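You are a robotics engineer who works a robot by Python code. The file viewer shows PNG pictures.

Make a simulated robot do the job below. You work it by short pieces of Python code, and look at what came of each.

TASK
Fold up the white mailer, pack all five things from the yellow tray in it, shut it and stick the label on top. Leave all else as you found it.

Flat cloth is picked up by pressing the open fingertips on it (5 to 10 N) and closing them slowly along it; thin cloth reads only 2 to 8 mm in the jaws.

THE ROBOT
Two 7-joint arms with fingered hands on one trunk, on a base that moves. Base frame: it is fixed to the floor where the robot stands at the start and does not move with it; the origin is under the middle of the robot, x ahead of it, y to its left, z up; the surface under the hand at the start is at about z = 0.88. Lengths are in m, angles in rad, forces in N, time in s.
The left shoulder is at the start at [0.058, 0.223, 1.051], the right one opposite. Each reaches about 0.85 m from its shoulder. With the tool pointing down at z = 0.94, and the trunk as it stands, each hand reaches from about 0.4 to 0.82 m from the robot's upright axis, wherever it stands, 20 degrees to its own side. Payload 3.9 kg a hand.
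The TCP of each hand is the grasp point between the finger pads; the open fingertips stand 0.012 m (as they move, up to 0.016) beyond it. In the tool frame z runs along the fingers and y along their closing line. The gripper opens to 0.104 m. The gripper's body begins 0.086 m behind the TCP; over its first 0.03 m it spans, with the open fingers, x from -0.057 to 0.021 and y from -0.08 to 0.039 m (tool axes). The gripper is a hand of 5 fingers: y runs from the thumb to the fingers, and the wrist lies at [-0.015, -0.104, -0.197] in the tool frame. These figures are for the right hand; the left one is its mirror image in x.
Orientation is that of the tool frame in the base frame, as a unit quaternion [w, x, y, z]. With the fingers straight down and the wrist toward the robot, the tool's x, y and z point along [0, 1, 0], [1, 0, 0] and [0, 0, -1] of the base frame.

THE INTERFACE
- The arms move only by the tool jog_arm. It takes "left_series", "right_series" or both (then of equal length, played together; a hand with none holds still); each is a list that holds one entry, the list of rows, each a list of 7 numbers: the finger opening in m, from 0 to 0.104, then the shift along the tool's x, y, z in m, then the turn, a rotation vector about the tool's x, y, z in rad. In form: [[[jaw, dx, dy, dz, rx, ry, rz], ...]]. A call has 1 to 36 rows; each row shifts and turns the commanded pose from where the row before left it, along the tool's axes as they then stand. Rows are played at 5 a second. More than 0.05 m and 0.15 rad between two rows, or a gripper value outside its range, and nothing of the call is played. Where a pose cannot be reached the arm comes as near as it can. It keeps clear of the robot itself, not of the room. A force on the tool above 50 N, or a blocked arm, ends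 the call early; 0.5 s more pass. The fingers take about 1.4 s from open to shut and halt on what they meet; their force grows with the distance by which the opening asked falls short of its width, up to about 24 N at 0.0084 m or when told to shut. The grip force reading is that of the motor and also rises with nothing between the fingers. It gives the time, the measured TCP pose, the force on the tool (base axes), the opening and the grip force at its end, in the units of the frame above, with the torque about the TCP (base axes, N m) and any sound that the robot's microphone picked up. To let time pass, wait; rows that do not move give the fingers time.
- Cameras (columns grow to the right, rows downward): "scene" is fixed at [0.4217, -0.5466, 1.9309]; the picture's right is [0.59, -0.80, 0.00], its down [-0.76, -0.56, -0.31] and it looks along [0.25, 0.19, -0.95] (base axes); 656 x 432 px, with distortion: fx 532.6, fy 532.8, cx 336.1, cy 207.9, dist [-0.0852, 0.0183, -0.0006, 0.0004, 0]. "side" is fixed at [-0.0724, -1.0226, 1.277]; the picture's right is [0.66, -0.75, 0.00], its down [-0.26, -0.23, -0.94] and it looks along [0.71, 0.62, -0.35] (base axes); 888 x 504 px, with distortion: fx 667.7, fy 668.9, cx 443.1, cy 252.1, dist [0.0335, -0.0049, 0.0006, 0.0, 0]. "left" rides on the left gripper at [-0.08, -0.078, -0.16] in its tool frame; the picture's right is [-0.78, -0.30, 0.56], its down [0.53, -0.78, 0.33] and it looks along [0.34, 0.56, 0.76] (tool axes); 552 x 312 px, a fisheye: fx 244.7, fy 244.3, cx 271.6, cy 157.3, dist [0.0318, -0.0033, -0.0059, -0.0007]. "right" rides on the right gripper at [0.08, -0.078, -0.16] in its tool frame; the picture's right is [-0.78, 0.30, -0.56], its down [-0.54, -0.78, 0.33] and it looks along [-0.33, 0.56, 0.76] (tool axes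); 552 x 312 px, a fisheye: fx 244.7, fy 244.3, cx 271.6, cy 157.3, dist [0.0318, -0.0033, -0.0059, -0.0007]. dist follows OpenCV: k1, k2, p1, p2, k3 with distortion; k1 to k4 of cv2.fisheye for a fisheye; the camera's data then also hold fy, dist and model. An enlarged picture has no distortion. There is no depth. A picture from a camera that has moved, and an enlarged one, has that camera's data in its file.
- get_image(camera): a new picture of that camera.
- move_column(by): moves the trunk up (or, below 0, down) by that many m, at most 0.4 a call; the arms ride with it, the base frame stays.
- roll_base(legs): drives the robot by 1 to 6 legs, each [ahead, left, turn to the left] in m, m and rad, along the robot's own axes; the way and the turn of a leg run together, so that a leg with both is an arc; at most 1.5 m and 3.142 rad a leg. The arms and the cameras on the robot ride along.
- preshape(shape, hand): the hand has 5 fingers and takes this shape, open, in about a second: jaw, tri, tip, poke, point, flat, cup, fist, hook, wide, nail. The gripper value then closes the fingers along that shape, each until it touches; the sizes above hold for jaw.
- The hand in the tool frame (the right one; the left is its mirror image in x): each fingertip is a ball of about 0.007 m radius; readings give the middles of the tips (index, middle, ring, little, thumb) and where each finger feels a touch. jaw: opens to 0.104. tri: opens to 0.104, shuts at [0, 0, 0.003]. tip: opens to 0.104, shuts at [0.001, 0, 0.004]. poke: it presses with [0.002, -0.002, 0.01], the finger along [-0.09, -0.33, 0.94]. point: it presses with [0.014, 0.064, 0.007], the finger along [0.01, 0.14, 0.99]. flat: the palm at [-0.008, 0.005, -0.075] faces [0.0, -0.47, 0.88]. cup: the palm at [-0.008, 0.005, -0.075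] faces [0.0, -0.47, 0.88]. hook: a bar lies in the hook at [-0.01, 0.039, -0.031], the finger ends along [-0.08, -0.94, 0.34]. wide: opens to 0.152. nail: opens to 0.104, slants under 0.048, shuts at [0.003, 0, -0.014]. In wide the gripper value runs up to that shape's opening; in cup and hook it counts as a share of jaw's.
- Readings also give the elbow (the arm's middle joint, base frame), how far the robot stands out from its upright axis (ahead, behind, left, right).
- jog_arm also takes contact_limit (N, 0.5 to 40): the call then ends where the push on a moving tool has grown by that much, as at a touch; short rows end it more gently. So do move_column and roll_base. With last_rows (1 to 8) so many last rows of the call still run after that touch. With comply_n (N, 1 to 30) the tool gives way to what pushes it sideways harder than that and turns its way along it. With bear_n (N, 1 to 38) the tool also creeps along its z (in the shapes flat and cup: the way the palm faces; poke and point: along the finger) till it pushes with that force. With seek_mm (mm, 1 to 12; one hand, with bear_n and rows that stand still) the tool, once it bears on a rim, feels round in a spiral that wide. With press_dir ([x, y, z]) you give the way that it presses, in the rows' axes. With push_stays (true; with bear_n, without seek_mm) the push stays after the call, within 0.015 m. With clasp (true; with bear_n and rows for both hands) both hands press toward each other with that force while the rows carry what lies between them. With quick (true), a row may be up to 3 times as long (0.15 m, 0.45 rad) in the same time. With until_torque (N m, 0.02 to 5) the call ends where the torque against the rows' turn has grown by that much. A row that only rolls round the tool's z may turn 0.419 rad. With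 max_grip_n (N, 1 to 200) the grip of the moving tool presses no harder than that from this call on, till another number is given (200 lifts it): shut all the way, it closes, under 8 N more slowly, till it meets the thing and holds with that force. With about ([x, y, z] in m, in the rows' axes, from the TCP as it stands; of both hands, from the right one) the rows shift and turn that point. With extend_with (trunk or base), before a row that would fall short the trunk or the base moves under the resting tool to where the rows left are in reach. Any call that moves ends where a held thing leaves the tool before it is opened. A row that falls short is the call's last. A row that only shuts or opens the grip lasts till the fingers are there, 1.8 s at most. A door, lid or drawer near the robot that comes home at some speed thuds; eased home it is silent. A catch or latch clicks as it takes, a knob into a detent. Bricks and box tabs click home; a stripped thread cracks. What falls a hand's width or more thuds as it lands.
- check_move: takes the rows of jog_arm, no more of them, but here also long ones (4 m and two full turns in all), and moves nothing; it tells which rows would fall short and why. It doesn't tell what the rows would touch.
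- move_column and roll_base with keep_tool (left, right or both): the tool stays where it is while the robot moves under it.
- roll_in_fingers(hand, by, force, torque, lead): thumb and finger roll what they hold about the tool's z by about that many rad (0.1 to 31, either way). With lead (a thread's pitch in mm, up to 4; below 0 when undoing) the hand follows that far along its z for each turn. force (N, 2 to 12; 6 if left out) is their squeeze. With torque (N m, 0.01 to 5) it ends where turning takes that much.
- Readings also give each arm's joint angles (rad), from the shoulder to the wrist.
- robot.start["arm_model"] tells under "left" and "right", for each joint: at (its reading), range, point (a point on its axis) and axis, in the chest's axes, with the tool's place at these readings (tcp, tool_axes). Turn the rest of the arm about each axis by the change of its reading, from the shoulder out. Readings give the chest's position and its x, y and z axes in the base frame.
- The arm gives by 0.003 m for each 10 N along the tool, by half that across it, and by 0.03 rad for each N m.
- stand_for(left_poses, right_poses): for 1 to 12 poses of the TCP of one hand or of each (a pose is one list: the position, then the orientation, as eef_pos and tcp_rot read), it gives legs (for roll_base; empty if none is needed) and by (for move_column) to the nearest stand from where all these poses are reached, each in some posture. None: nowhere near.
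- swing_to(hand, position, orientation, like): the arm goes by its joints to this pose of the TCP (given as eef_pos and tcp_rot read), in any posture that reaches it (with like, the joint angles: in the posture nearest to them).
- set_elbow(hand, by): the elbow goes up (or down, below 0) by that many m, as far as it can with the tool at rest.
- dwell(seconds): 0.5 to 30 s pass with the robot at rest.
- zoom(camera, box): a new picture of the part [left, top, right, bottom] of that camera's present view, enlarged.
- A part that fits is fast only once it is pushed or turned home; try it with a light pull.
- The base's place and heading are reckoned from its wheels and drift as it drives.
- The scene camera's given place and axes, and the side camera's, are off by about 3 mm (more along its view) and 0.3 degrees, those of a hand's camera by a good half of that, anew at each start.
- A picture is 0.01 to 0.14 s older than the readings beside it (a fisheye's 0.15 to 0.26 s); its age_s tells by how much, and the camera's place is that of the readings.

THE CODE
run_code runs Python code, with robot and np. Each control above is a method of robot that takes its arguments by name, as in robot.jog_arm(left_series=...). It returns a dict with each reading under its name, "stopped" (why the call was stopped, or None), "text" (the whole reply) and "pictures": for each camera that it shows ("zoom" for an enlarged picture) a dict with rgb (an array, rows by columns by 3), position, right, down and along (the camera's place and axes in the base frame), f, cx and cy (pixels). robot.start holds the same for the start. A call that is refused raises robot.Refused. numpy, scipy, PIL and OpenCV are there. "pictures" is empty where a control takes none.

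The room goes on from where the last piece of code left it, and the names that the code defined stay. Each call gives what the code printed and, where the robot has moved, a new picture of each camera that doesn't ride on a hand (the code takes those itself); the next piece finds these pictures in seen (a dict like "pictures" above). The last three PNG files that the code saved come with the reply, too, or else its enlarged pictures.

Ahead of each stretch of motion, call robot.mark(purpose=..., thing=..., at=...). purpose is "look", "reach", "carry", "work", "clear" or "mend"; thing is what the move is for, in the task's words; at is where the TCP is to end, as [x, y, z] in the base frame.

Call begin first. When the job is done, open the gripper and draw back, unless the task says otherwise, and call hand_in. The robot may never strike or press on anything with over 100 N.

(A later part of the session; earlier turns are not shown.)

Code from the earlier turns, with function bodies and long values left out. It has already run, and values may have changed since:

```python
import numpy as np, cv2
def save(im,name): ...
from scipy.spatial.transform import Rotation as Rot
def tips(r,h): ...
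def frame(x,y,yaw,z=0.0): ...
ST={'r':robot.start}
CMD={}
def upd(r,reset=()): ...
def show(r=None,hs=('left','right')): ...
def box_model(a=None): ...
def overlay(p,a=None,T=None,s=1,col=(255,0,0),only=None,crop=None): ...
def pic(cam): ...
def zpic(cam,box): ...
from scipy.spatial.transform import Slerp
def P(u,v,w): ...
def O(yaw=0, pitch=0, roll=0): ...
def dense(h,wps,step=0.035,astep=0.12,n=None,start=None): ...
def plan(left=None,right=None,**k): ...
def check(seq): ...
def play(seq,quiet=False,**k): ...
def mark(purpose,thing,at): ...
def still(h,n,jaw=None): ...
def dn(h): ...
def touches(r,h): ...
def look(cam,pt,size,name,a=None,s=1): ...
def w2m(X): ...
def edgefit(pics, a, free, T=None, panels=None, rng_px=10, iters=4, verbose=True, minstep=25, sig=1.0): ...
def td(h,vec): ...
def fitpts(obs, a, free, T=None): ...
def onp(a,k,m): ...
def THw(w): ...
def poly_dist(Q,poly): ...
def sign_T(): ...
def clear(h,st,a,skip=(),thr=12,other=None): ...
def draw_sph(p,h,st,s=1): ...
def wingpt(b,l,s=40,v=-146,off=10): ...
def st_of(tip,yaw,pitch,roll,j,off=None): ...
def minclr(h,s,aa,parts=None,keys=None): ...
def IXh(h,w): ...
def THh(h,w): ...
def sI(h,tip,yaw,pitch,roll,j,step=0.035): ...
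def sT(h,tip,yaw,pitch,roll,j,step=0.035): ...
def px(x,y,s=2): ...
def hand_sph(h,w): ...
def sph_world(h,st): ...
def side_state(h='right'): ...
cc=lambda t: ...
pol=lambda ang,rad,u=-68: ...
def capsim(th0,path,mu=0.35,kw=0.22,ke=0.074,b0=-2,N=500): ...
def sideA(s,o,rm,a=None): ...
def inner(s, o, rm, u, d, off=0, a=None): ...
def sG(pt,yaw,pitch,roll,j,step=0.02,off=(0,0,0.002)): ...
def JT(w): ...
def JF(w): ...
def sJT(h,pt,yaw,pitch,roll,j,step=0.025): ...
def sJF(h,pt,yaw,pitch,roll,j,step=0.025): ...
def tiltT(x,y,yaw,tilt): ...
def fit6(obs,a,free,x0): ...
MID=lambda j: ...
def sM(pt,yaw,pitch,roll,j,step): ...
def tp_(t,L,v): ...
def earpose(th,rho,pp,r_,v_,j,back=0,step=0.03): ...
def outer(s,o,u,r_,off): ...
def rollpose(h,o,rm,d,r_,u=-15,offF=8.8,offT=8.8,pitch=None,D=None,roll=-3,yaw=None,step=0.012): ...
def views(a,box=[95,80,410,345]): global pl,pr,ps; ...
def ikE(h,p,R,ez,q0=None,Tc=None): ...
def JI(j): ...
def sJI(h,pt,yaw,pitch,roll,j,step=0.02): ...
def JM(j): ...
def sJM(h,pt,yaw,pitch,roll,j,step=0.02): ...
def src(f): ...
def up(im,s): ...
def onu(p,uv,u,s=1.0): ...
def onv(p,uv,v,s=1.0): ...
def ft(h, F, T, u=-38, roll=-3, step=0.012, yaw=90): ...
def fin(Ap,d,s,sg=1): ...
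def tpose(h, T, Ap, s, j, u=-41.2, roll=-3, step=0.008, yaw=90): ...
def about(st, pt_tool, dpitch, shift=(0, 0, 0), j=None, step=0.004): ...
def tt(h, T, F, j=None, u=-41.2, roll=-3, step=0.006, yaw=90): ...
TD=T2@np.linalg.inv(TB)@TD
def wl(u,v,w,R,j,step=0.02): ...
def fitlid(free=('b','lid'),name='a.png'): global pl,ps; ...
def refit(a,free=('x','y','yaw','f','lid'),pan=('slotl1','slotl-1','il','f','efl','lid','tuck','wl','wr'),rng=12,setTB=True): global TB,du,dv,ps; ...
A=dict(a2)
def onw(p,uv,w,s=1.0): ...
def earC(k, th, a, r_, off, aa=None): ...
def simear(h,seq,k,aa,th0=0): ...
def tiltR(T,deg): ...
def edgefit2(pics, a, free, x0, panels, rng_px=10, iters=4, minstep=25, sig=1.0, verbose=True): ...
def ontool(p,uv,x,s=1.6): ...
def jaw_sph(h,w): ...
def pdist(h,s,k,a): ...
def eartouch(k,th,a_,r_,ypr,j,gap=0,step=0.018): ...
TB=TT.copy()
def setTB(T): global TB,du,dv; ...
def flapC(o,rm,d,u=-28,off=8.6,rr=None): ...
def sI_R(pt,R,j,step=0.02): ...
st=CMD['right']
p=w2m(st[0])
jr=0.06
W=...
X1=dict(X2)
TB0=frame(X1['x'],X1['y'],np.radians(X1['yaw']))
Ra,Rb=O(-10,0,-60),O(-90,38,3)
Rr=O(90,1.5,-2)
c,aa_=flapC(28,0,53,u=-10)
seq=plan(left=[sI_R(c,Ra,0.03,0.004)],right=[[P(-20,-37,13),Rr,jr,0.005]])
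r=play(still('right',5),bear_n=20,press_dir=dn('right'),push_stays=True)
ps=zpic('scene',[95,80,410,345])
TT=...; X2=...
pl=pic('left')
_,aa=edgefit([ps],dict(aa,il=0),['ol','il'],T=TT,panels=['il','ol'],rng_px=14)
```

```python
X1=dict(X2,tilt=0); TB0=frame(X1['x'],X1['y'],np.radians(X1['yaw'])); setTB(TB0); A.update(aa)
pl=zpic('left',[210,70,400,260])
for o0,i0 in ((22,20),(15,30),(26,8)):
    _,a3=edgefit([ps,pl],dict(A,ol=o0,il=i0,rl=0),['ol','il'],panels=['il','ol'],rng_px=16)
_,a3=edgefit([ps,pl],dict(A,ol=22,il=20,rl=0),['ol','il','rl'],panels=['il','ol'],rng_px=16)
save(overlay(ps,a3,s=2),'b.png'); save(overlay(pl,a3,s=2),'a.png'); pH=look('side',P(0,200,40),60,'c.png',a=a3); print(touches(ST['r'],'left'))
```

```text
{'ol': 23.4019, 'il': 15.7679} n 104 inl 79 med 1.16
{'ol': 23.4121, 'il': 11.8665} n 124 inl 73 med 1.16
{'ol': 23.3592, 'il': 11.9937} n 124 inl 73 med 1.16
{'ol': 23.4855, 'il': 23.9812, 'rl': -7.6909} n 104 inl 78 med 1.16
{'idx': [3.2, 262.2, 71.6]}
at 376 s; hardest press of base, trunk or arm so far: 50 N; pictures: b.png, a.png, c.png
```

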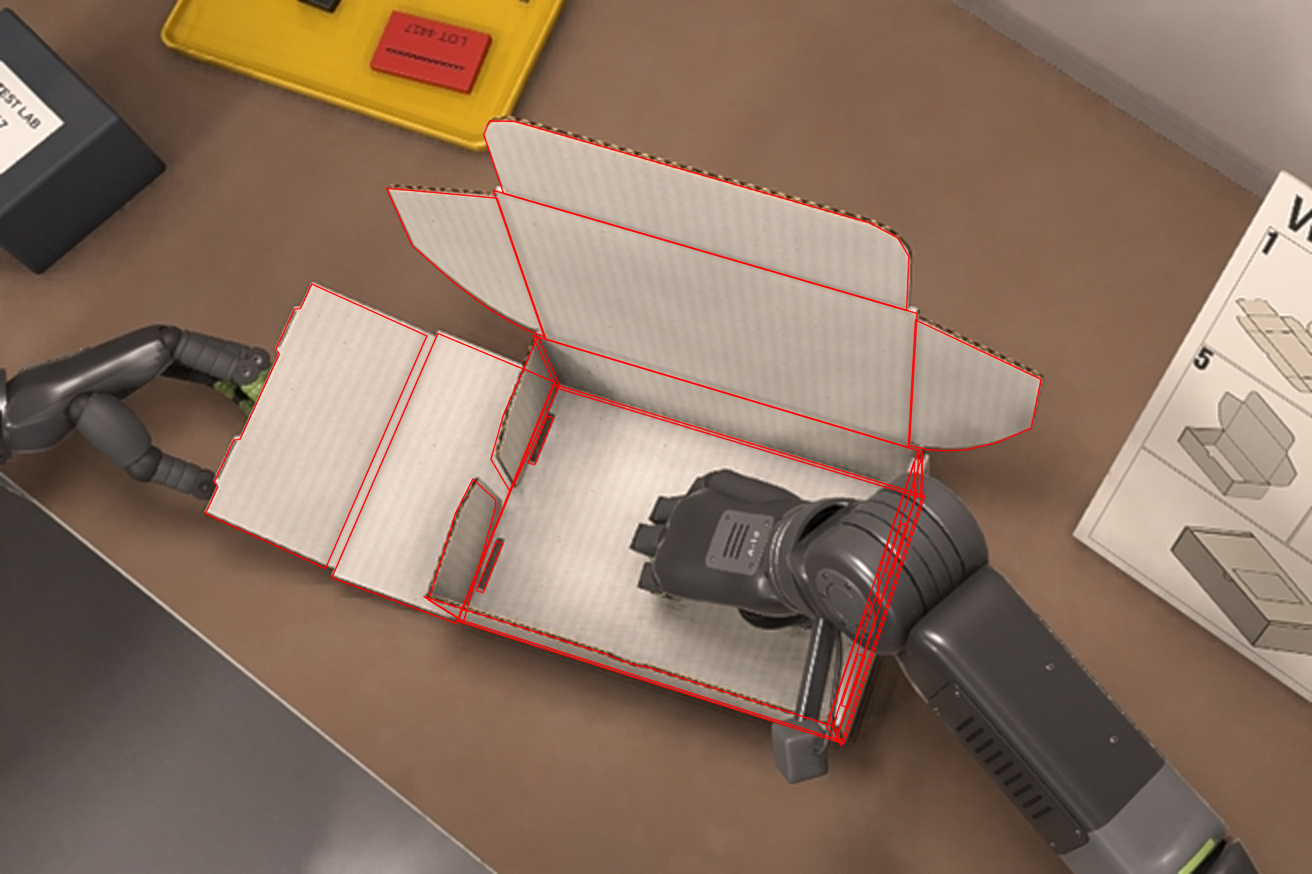

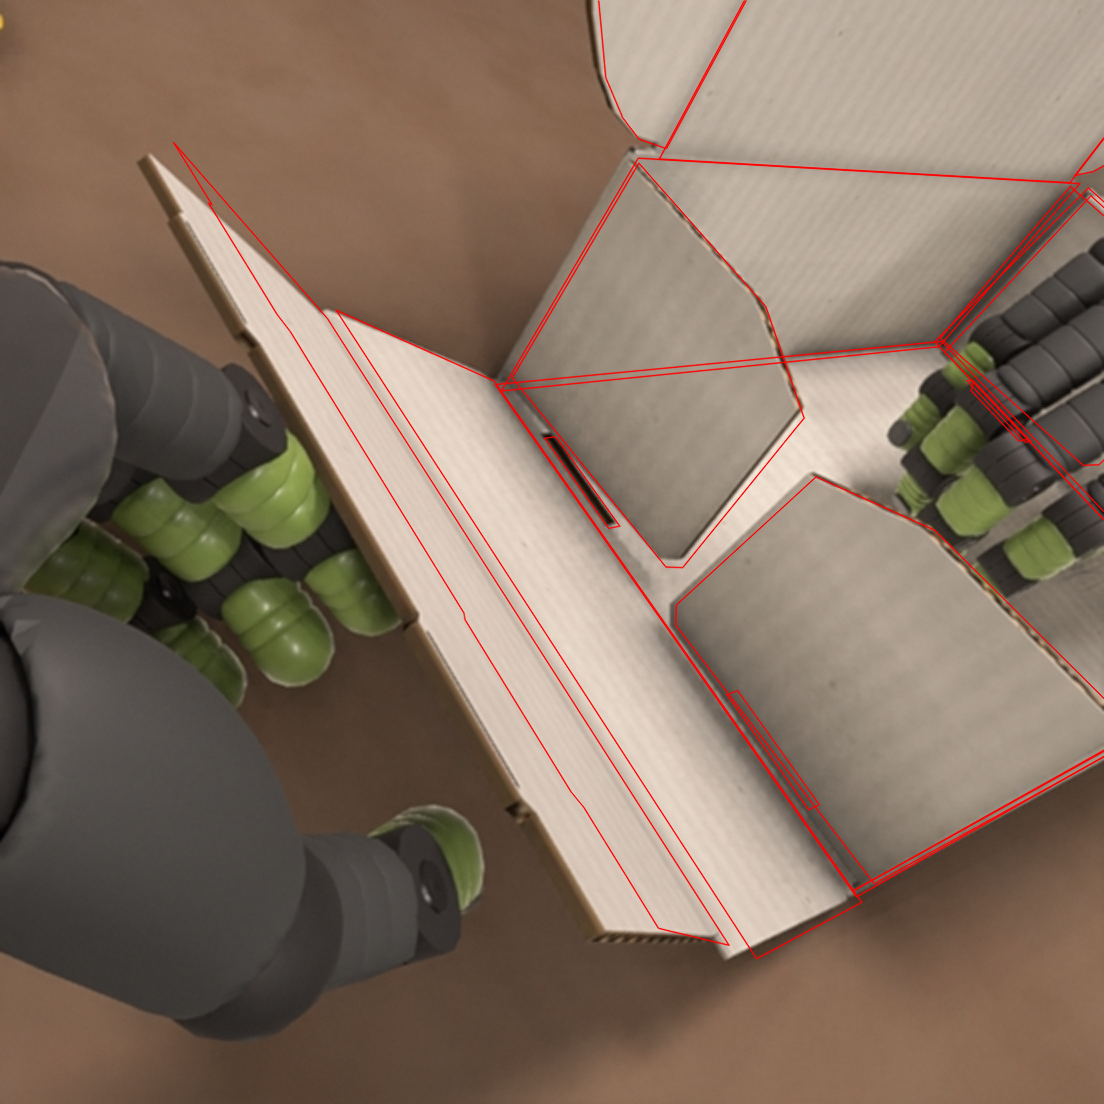

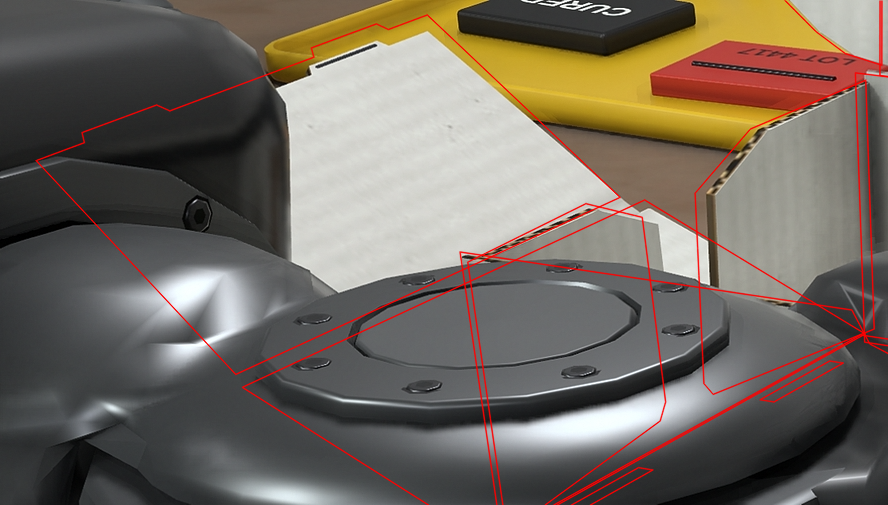

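```python
obs=[(pl,'il',(75.8,288,0),np.array((152,155))/2),(pl,'il',(-75.8,288,0),np.array((607,930))/2),(pl,'ol',(-83,204.5,0),np.array((727,958))/2),(pl,'ol',(83,204.5,0),np.array((328,310))/2),(pl,'ol',(-83,126,0),np.array((851,897))/2),(pl,'ol',(83,126,0),np.array((497,380))/2)]
T4,a4=fitpts(obs,dict(A,ol=22,il=10,rl=0),['ol','il'])
T5,a5=fitpts(obs,dict(A,ol=22,il=10,rl=0),['ol','il','x','y']); print(np.round((np.linalg.inv(TB)@T5)[:2,3]*1000,1))
```

```text
{'ol': 21.8462, 'il': 15.469} res mm [0.8 3.3 4.  1.6 2.8 1.2]
{'ol': 21.0721, 'il': 16.8777, 'x': 0.5431, 'y': -0.2808} res mm [0.7 1.3 1.7 1.4 1.4 2.6]
[ 1.8 -0. ]
at 376 s; hardest press of base, trunk or arm so far: 50 N; pictures: none, as the robot has not moved
```

```python
TD=T5@np.linalg.inv(TB)@TD if False else TD
upd(ST['r'],['left']); CMD['left'][2]=0.03
Ra=CMD['left'][1]; Rb=O(-90,45,3); sl=Slerp([0,1],Rot.from_matrix([Ra,Rb]))
WP=[]
for o,rm,t,j_,d,u in ((35,25,0.1,0.03,52,-9),(50,35,0.38,0.036,50,-14),(65,45,0.72,0.046,50,-20),(78,55,1,0.054,50,-25)):
    c,aa_=flapC(o,rm,d,u=u); w=sI_R(c,sl(t).as_matrix(),j_,0.016); WP.append(w)
    print(o,rm,np.round(w2m(c)),'th',np.round(w2m(w[0]+w[1]@JT(j_))),[c_ for c_ in clear('left',w,aa_,thr=7,other=CMD['right'])])
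    q,e,el=ikE('left',w[0],w[1],0.98); print('    ',np.round(q,2),round(e,4),np.round(el,3))
seq=plan(left=WP); c=check(seq)
```

```text
35 25 [ -9. 228.  89.] th [-50. 243.  79.] [('fing', 'il', -1)]
     [ 0.95  1.24 -0.65  1.88  2.16 -0.81  0.3 ] 0.0 [0.017 0.135 0.98 ]
50 35 [-14. 192. 114.] th [-50. 218.  88.] [('fing', 'il', -1)]
     [ 1.08  1.18 -0.77  1.86  2.33 -0.79 -0.18] 0.0 [0.043 0.135 0.98 ]
65 45 [-20. 151. 126.] th [-38. 192.  84.] [('fing', 'il', -1)]
     [ 1.23  1.07 -0.91  1.77  2.51 -0.86 -0.77] 0.0 [0.084 0.131 0.98 ]
78 55 [-25. 114. 124.] th [-19. 163.  76.] [('fing', 'il', -1)]
     [ 1.32  0.95 -1.    1.68  2.56 -0.96 -1.2 ] 0.0 [0.127 0.12  0.98 ]
14 rows; every row is in reach
left fingertips at the last pose, as now bent (base frame): [[0.48, -0.173, 0.998], [0.496, -0.167, 0.998], [0.511, -0.159, 1.003], [0.521, -0.147, 1.013], [0.475, -0.14, 0.967]]
at 376 s; hardest press of base, trunk or arm so far: 50 N; pictures: scene, side
```

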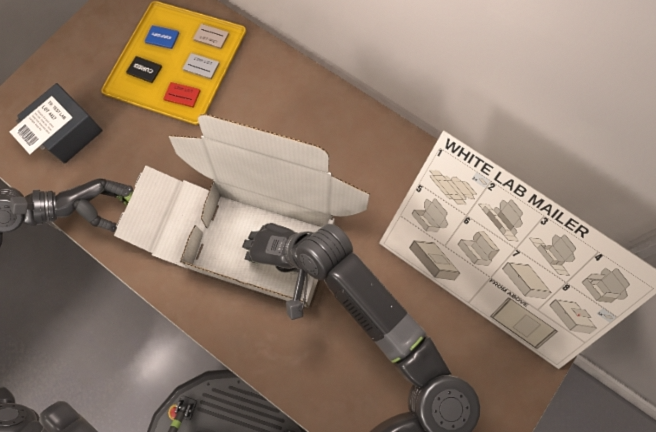

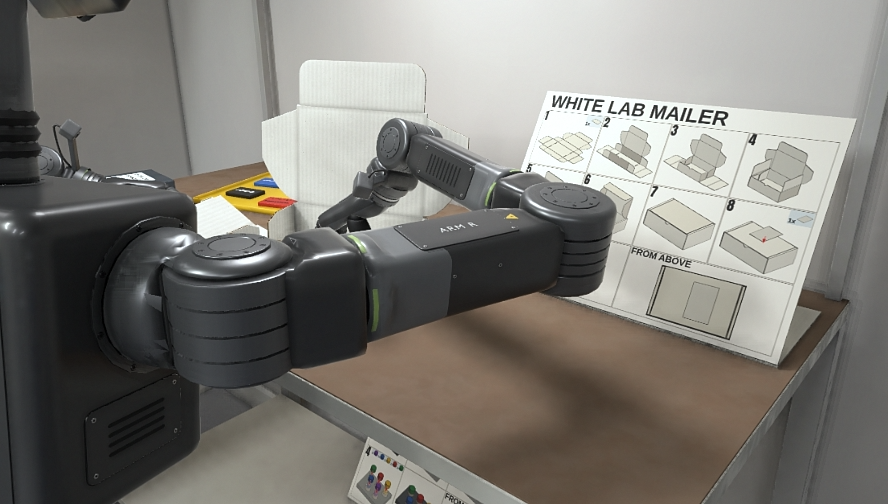

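```python
seq=plan(left=WP[:3]); mark('work','left side wall of the mailer',WP[2][0])
r=play(seq); print(touches(r,'left'),TB[:3,:3].T@r['right_contact_force'],r['left_elbow'])
ps=zpic('scene',[95,80,410,345]); pl=pic('left'); pr=pic('right')
a3=dict(A,ol=62,il=36,rl=14)
save(overlay(ps,a3,s=2),'b.png'); save(np.vstack([overlay(pl,a3,s=2),overlay(pr,a3,s=2)]),'a.png'); pH=look('side',P(0,150,80),70,'c.png',a=a3)
```

```text
t 379.1 stopped None
  | left joints allow a turn about the tool's z of: [2.443, -3.84]
  | hardest press of base, trunk or arm so far: 50 N
  | stops so far: 1
left uvz [-24.3 175.2 988.4] F [0.5 0.7 0.2] w 0.0454 gf 0.0 jaw q [ 0.87  0.75 -0.27  1.76  2.04 -1.18 -0.48] cmd-meas [-1.9 -1.  -0.1] 0.4
    idx [ -19.3  151.5 1008. ] mid [  -2.5  155.4 1002.6] thumb [-36.1 192.7 965.6] {'left_touch': [[-0.0097, 0.0325, 0.0128], None, None, None, None]}
{'idx': [-21.0, 142.8, 122.3]} [ 0.09460611 -0.03239883 19.4       ] [0.1199, 0.0752, 0.883]
at 379 s; hardest press of base, trunk or arm so far: 50 N; pictures: scene, side, b.png, a.png, c.png
```

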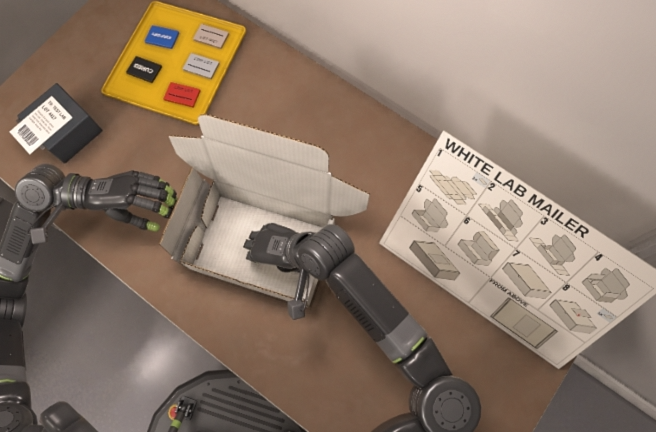

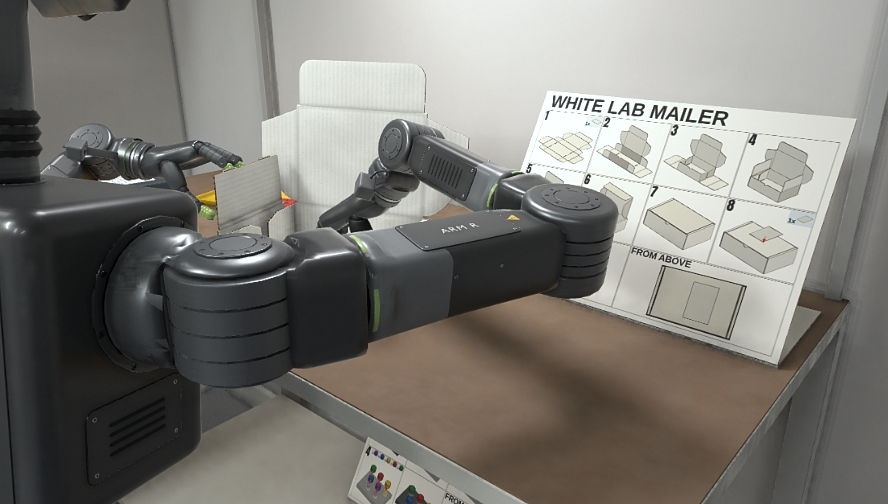

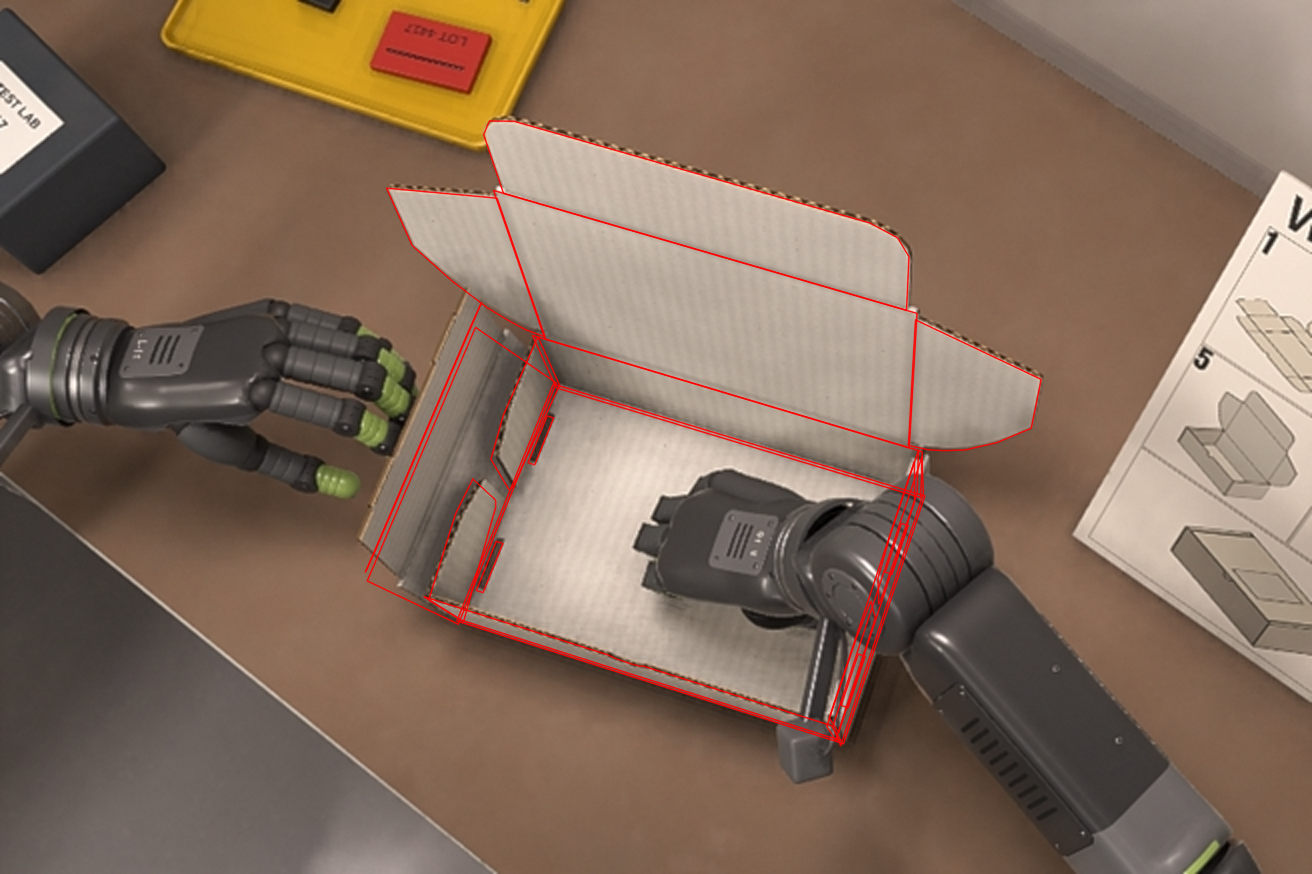

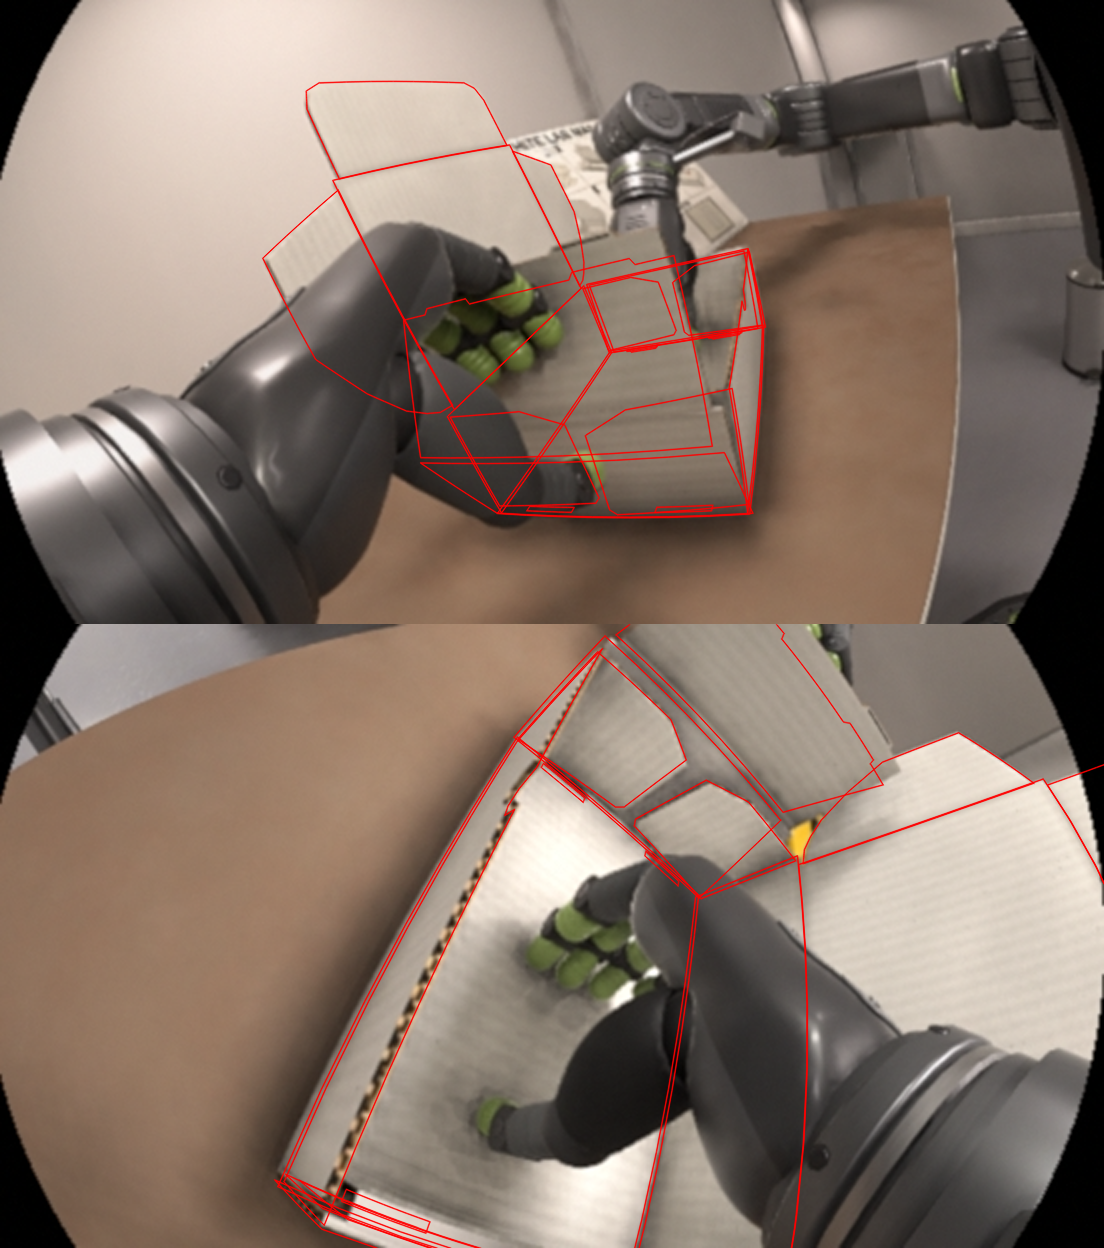

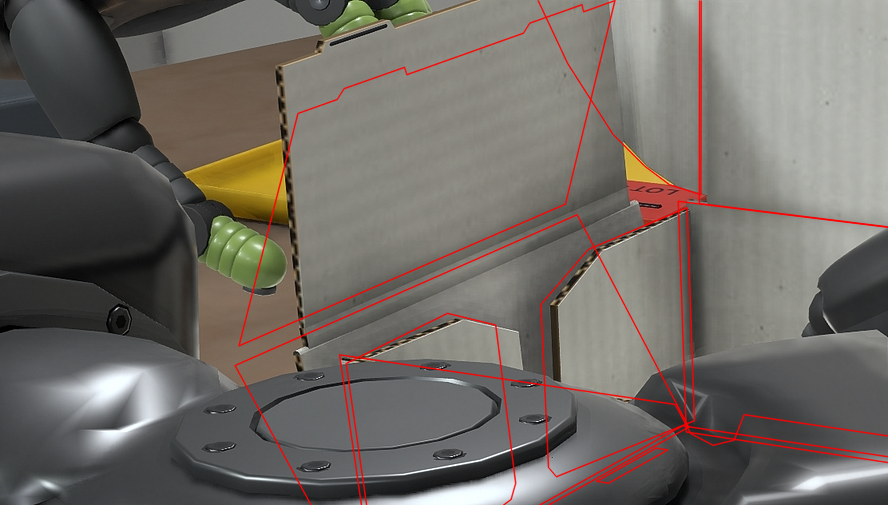

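```python
show()
print(touches(ST['r'],'left'),touches(ST['r'],'right'))
print({k:ST['r'][k] for k in ST['r'] if 'elbow' in k})
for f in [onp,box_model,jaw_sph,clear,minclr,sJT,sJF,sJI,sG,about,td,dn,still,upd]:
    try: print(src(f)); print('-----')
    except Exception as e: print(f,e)
A['ol']=78;A['rl']=6;A['il']=6
ps=zpic('scene',[150,60,380,260]); save(overlay(ps,A,s=1),'a.png')
pr=pic('right'); save(overlay(pr,A,s=2),'b.png')
pl=pic('left'); save(overlay(pl,A,s=2),'c.png')
```

```text
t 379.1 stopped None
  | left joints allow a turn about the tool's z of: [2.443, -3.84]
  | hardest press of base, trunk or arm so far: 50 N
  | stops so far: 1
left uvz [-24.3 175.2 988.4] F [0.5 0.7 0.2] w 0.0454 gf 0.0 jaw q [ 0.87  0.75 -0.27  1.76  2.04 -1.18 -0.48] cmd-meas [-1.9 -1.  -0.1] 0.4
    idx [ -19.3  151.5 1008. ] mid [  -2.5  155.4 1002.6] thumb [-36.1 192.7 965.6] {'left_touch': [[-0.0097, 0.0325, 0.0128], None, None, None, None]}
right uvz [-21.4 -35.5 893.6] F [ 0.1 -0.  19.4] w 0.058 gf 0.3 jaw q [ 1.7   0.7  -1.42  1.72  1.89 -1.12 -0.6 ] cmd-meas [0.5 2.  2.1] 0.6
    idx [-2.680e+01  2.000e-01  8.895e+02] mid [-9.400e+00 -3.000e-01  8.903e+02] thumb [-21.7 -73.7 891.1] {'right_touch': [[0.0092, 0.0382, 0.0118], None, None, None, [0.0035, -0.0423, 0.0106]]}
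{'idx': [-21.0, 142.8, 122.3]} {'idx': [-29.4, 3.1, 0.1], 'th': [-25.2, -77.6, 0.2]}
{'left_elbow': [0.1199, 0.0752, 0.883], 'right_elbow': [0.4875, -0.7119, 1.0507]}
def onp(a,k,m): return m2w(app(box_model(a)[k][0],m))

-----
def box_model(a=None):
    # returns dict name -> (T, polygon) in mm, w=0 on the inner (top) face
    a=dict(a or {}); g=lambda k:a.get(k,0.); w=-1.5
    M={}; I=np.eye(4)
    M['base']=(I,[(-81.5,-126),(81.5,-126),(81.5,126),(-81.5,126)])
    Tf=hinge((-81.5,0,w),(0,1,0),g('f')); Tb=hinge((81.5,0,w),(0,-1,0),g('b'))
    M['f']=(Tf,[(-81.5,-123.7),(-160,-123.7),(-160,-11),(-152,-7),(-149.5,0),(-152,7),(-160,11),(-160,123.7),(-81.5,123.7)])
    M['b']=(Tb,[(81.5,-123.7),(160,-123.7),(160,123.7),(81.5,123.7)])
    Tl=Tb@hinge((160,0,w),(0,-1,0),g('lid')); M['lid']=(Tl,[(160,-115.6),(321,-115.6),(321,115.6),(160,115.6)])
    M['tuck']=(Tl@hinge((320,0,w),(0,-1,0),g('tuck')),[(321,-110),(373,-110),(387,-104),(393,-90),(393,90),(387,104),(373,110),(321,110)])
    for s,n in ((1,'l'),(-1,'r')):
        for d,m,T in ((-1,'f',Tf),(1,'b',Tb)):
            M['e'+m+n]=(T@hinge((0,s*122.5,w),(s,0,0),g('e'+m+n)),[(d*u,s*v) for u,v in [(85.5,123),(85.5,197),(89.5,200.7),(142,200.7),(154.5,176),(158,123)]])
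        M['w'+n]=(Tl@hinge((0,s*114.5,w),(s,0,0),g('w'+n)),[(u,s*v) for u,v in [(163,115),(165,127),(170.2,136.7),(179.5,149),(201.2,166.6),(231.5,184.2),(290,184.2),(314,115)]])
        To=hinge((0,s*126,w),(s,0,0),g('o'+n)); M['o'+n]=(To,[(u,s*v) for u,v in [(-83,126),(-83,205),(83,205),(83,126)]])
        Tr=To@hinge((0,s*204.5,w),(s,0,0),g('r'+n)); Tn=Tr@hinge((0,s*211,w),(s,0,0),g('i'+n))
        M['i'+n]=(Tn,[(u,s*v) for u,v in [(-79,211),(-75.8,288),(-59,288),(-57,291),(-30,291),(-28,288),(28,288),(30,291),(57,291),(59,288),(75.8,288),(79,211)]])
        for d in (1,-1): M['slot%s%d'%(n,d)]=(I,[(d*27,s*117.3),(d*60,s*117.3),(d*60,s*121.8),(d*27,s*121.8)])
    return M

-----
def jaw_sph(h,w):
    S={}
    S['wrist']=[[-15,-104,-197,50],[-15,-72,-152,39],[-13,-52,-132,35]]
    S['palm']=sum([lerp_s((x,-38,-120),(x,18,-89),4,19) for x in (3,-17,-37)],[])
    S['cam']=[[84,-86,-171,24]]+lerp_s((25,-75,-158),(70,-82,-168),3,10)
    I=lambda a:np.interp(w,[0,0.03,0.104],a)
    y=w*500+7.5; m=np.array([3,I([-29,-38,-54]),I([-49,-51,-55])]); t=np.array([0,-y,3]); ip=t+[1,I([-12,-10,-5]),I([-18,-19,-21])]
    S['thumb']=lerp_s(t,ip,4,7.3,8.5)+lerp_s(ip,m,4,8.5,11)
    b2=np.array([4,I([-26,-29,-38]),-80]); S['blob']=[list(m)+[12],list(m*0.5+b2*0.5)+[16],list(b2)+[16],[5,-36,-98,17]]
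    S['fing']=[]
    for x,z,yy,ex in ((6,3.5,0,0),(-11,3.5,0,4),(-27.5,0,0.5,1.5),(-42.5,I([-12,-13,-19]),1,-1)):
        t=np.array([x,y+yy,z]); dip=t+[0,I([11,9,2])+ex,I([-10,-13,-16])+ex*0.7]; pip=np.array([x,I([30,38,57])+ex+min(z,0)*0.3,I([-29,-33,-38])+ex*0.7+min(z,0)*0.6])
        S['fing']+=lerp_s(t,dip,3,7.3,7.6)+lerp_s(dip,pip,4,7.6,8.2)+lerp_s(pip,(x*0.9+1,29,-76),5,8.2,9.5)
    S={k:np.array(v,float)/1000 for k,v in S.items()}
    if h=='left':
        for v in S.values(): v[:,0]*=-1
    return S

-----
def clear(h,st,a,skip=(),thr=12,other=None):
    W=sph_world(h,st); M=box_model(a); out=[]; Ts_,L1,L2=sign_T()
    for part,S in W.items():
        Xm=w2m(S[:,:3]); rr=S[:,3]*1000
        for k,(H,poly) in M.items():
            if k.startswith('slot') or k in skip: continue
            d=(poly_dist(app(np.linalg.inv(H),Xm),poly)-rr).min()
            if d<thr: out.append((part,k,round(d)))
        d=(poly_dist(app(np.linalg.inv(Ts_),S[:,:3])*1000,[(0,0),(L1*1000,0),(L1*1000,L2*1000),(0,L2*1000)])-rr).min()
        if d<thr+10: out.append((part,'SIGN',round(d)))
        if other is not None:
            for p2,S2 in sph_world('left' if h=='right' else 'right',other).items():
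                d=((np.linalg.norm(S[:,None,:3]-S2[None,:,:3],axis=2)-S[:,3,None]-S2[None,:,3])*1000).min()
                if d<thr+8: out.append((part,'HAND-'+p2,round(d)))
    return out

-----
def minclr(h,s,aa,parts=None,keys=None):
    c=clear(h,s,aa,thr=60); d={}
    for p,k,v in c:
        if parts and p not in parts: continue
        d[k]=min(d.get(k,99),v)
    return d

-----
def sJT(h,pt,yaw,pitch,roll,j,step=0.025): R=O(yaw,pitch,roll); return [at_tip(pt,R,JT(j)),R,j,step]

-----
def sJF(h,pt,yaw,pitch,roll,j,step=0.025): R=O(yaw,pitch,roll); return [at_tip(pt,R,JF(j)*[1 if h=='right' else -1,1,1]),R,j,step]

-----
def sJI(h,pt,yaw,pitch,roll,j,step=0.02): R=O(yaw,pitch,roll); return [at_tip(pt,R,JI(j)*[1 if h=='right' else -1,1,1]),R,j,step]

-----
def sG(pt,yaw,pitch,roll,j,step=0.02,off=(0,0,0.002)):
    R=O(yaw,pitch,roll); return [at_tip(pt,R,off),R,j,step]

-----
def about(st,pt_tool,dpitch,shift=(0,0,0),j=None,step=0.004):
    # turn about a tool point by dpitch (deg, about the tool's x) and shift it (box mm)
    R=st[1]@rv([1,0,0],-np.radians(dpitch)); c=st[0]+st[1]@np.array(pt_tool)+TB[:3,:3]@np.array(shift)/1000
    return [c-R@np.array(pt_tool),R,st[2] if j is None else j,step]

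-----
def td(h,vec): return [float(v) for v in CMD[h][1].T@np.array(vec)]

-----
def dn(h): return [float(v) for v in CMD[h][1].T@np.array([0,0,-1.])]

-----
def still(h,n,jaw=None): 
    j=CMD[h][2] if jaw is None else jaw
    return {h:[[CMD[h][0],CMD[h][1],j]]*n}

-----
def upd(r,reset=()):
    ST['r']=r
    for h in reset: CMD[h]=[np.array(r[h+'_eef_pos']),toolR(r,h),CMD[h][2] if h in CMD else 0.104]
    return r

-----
at 379 s; hardest press of base, trunk or arm so far: 50 N; pictures: a.png, b.png, c.png
```

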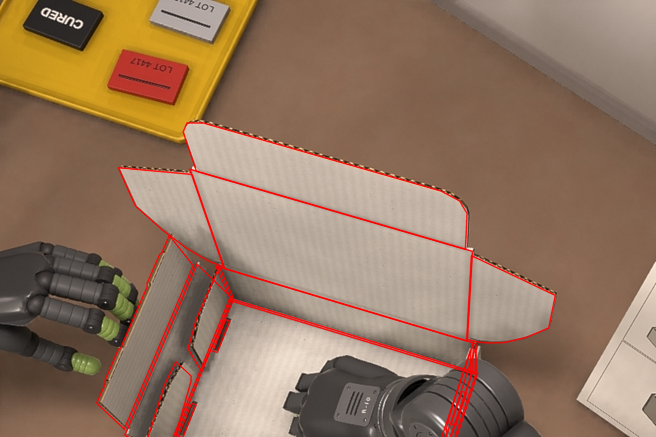

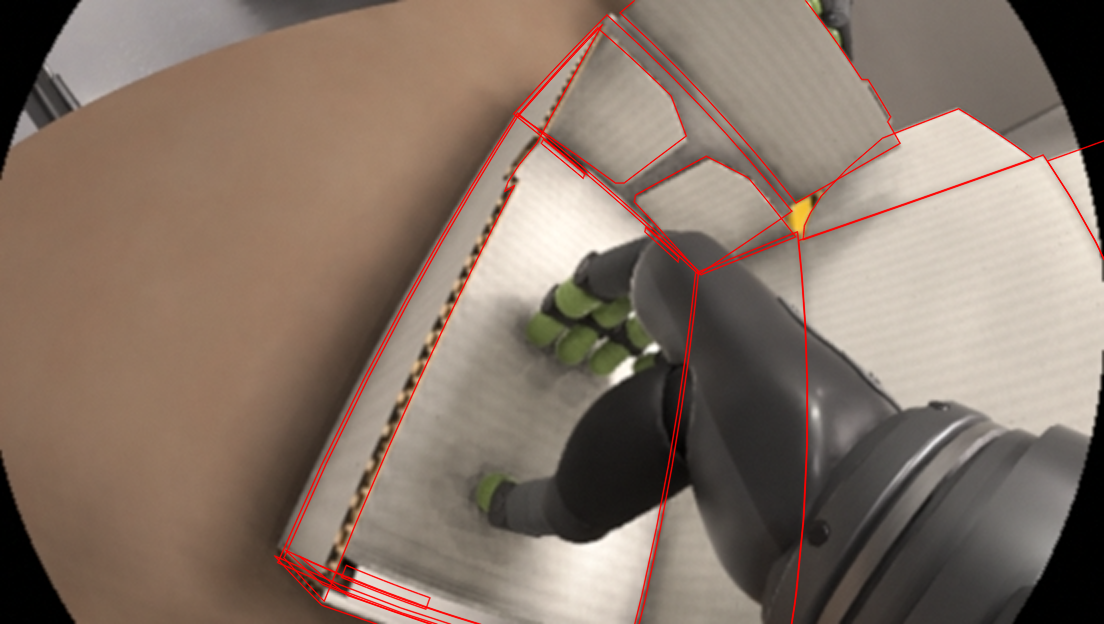

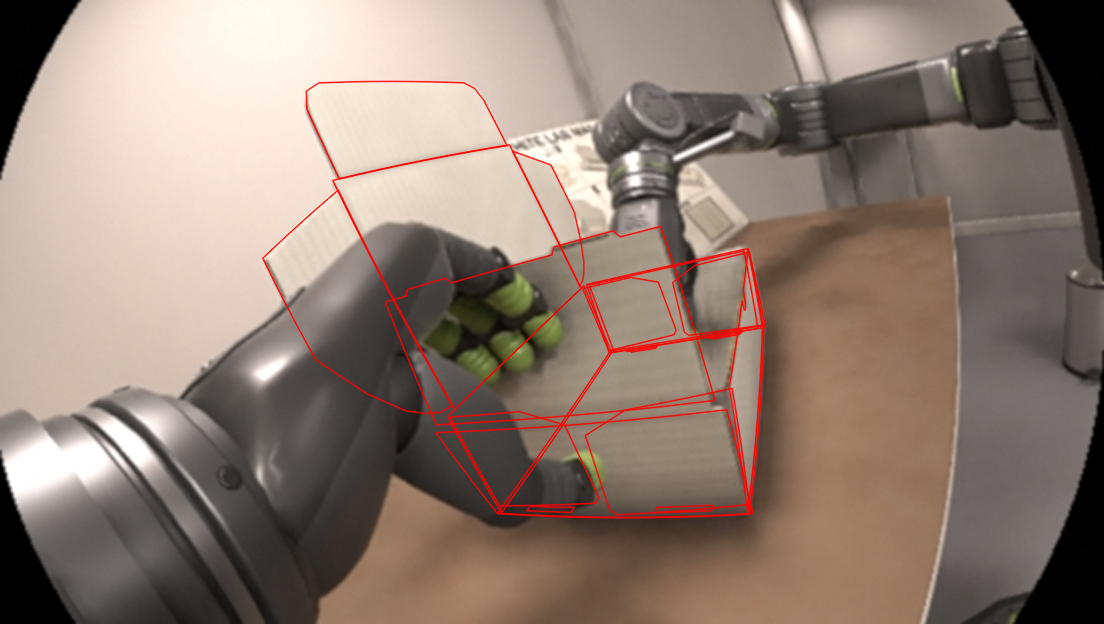

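```python
T_,aa,d_=edgefit2([pr,pl,ps],A,['ol','il'],X1,['il','ol'],rng_px=5)
A.update(aa); print(A)
for i,w in enumerate(WP): 
    print(i,np.round(w2m(w[0]),1),w[2],np.round(w2m(w[0]+w[1]@(JI(w[2])*[-1,1,1])),1),np.round(w2m(w[0]+w[1]@JT(w[2])),1))
print(np.round(TB[:3,:3].T@CMD['left'][1],2))
print(JT(0.05),JF(0.05),JI(0.05),JM(0.05))
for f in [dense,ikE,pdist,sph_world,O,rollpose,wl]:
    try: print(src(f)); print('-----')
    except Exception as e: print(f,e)
```

```text
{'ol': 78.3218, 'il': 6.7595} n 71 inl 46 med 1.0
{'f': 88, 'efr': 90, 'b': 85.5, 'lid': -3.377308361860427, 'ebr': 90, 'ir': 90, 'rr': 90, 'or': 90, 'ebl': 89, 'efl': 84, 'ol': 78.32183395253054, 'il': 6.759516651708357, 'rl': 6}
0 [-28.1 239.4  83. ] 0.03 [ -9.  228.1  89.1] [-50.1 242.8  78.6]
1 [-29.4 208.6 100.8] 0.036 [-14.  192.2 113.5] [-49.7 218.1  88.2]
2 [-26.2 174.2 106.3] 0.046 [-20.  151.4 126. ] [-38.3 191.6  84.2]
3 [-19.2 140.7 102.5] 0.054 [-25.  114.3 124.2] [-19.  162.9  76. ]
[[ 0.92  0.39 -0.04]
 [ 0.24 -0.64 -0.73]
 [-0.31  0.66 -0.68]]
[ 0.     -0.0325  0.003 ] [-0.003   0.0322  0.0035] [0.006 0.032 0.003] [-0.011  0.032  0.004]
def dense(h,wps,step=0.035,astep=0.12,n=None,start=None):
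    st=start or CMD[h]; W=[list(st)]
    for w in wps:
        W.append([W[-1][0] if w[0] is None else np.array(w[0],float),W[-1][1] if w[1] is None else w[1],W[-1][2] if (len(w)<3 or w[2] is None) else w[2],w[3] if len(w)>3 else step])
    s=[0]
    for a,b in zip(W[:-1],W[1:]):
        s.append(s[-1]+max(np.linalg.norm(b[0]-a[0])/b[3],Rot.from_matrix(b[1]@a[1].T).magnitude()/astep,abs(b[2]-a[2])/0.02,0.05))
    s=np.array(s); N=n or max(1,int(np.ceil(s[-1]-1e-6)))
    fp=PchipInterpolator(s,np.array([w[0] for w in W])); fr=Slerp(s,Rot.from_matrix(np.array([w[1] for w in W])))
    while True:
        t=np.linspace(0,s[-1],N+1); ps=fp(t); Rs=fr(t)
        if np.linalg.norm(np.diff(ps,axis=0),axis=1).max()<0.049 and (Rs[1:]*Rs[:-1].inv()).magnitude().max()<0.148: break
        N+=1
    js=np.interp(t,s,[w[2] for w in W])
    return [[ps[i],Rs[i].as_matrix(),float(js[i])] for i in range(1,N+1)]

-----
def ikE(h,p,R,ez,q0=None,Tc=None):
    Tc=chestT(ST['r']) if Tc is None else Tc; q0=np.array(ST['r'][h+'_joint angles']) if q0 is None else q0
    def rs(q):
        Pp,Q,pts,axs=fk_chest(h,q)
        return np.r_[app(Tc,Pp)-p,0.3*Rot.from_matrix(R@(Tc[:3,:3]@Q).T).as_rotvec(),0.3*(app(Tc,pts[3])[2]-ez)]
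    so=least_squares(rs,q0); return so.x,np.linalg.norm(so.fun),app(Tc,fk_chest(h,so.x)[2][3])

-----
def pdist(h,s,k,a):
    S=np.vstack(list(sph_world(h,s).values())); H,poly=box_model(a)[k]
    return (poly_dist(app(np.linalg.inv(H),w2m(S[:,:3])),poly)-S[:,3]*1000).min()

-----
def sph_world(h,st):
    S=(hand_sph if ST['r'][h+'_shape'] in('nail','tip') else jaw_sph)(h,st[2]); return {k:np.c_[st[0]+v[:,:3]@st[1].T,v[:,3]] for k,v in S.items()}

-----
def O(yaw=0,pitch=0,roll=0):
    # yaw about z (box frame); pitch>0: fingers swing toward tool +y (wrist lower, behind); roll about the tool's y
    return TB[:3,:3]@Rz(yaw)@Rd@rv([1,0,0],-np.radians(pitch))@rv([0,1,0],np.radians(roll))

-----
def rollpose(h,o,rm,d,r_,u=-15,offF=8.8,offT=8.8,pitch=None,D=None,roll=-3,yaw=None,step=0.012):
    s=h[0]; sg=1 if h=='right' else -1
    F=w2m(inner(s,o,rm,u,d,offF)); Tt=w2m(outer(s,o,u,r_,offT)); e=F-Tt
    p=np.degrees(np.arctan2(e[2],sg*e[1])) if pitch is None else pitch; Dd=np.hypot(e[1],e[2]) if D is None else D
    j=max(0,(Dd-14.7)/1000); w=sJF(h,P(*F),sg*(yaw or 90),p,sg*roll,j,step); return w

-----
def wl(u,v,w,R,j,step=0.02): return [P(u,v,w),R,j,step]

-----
at 379 s; hardest press of base, trunk or arm so far: 50 N; pictures: none, as the robot has not moved
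```

```python
Ap=(123,84)
UL=-30
def aa_for(s,o=91):
    a=dict(A); a['ol']=o; a['rl']=13; a['il']=(90+s)-o+90-13-0; a['efl']=90; a['ebl']=90; return a
steps=[(-45,44,(143,60),-24),(-20,48,(135.5,55),-27),(0,52,(134.5,54),UL),(17,54,(134.5,52),UL),(34,55,(134.5,49),UL),(48,56,(134.5,40),UL),(58,57,(134.5,35),UL)]
WL=[]
for s,d,T,u in steps:
    F=fin(Ap,d,s,-1); w=tt('left',T,F,u=u,step=0.012); WL.append(w)
    e=np.array(F)-T; 
    q,err,el=ikE('left',w[0],w[1],0.95)
    print(s,np.round(F,1),T,'pitch',round(np.degrees(np.arctan2(e[1],-e[0]))),'j',round(w[2],3),'tcp',np.round(w2m(w[0])),clear('left',w,aa_for(s),other=CMD['right']),np.round(q,2),round(err,4),np.round(el,2))
    print('     flap vs right hand',round(pdist('right',CMD['right'],'il',aa_for(s))))
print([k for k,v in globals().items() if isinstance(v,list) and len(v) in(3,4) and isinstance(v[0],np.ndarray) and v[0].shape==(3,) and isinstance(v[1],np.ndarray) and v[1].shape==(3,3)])
```

```text
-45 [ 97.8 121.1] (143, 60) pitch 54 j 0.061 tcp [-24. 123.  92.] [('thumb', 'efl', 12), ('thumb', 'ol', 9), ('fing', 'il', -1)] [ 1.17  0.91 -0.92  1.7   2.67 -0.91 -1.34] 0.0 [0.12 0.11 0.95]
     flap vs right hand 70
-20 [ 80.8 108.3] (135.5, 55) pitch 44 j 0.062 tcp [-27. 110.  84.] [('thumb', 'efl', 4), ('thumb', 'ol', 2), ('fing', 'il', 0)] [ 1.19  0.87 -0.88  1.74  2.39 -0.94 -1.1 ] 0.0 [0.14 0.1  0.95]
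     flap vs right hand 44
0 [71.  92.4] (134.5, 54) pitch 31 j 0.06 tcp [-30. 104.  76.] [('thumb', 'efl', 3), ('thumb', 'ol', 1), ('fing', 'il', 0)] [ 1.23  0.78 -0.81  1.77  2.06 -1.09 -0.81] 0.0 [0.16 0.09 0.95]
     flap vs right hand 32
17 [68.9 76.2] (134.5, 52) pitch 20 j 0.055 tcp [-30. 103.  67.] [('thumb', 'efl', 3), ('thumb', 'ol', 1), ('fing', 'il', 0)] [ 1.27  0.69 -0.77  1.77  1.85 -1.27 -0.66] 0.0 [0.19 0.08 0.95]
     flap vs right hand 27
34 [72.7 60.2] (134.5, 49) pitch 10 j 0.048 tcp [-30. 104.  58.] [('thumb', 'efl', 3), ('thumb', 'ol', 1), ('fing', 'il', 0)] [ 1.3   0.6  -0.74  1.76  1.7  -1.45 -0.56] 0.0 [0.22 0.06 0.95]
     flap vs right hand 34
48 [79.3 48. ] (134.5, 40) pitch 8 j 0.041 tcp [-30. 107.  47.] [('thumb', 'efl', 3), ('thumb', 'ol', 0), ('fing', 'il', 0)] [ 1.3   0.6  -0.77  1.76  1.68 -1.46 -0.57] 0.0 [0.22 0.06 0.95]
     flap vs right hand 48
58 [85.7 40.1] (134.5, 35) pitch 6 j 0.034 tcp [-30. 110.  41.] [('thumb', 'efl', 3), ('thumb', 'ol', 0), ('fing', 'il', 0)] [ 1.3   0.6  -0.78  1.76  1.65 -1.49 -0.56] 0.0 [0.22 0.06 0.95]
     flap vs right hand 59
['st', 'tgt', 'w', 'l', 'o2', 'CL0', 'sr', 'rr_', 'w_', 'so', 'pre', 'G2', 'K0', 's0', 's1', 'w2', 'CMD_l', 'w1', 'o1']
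at 379 s; hardest press of base, trunk or arm so far: 50 N; pictures: none, as the robot has not moved
```

```python
w0=tt('left',(151,68),fin(Ap,44,-45,-1),u=-24,step=0.012)
seq=plan(left=[w0,WL[1],WL[2]])
c=check(seq)
if 'every row' in c['text']:
    mark('work','left side wall of the white mailer',WL[2][0])
    r=play(seq); print(touches(r,'left'),r['left_elbow'])
    robot.dwell(seconds=0.5)
    pr=pic('right'); save(overlay(pr,aa_for(0),s=2),'b.png')
    pl=pic('left'); save(overlay(pl,aa_for(0),s=2),'c.png')
    ps=zpic('scene',[120,100,330,300]); save(overlay(ps,aa_for(0),s=1),'a.png')
```

```text
8 rows; every row is in reach
left fingertips at the last pose, as now bent (base frame): [[0.485, -0.22, 0.97], [0.5, -0.214, 0.971], [0.515, -0.206, 0.975], [0.527, -0.198, 0.988], [0.473, -0.168, 0.94]]
t 381.2 stopped None
  | left joints allow a turn about the tool's z of: [2.443, -3.316]
  | hardest press of base, trunk or arm so far: 50 N
  | stops so far: 1
left uvz [-27.7 106.3 958.2] F [1.  2.1 1.7] w 0.0581 gf 4.3 jaw q [ 1.05  0.6  -0.47  1.77  1.84 -1.33 -0.72] cmd-meas [-2.5 -2.1 -0.4] 0.4
    idx [-32.   73.6 973.7] mid [-17.2  73.3 974.4] thumb [-26.1 135.4 936.8] {'left_touch': [[-0.0056, 0.0326, 0.0101], [0.0061, 0.0362, 0.0111], None, None, [0.0007, -0.0313, 0.0055]]}
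{'idx': [-32.8, 73.0, 84.1], 'mid': [-21.0, 69.8, 85.7], 'th': [-26.6, 130.3, 55.4]} [0.1846, 0.0512, 0.8961]
at 382 s; hardest press of base, trunk or arm so far: 50 N; pictures: scene, side, b.png, c.png, a.png
```

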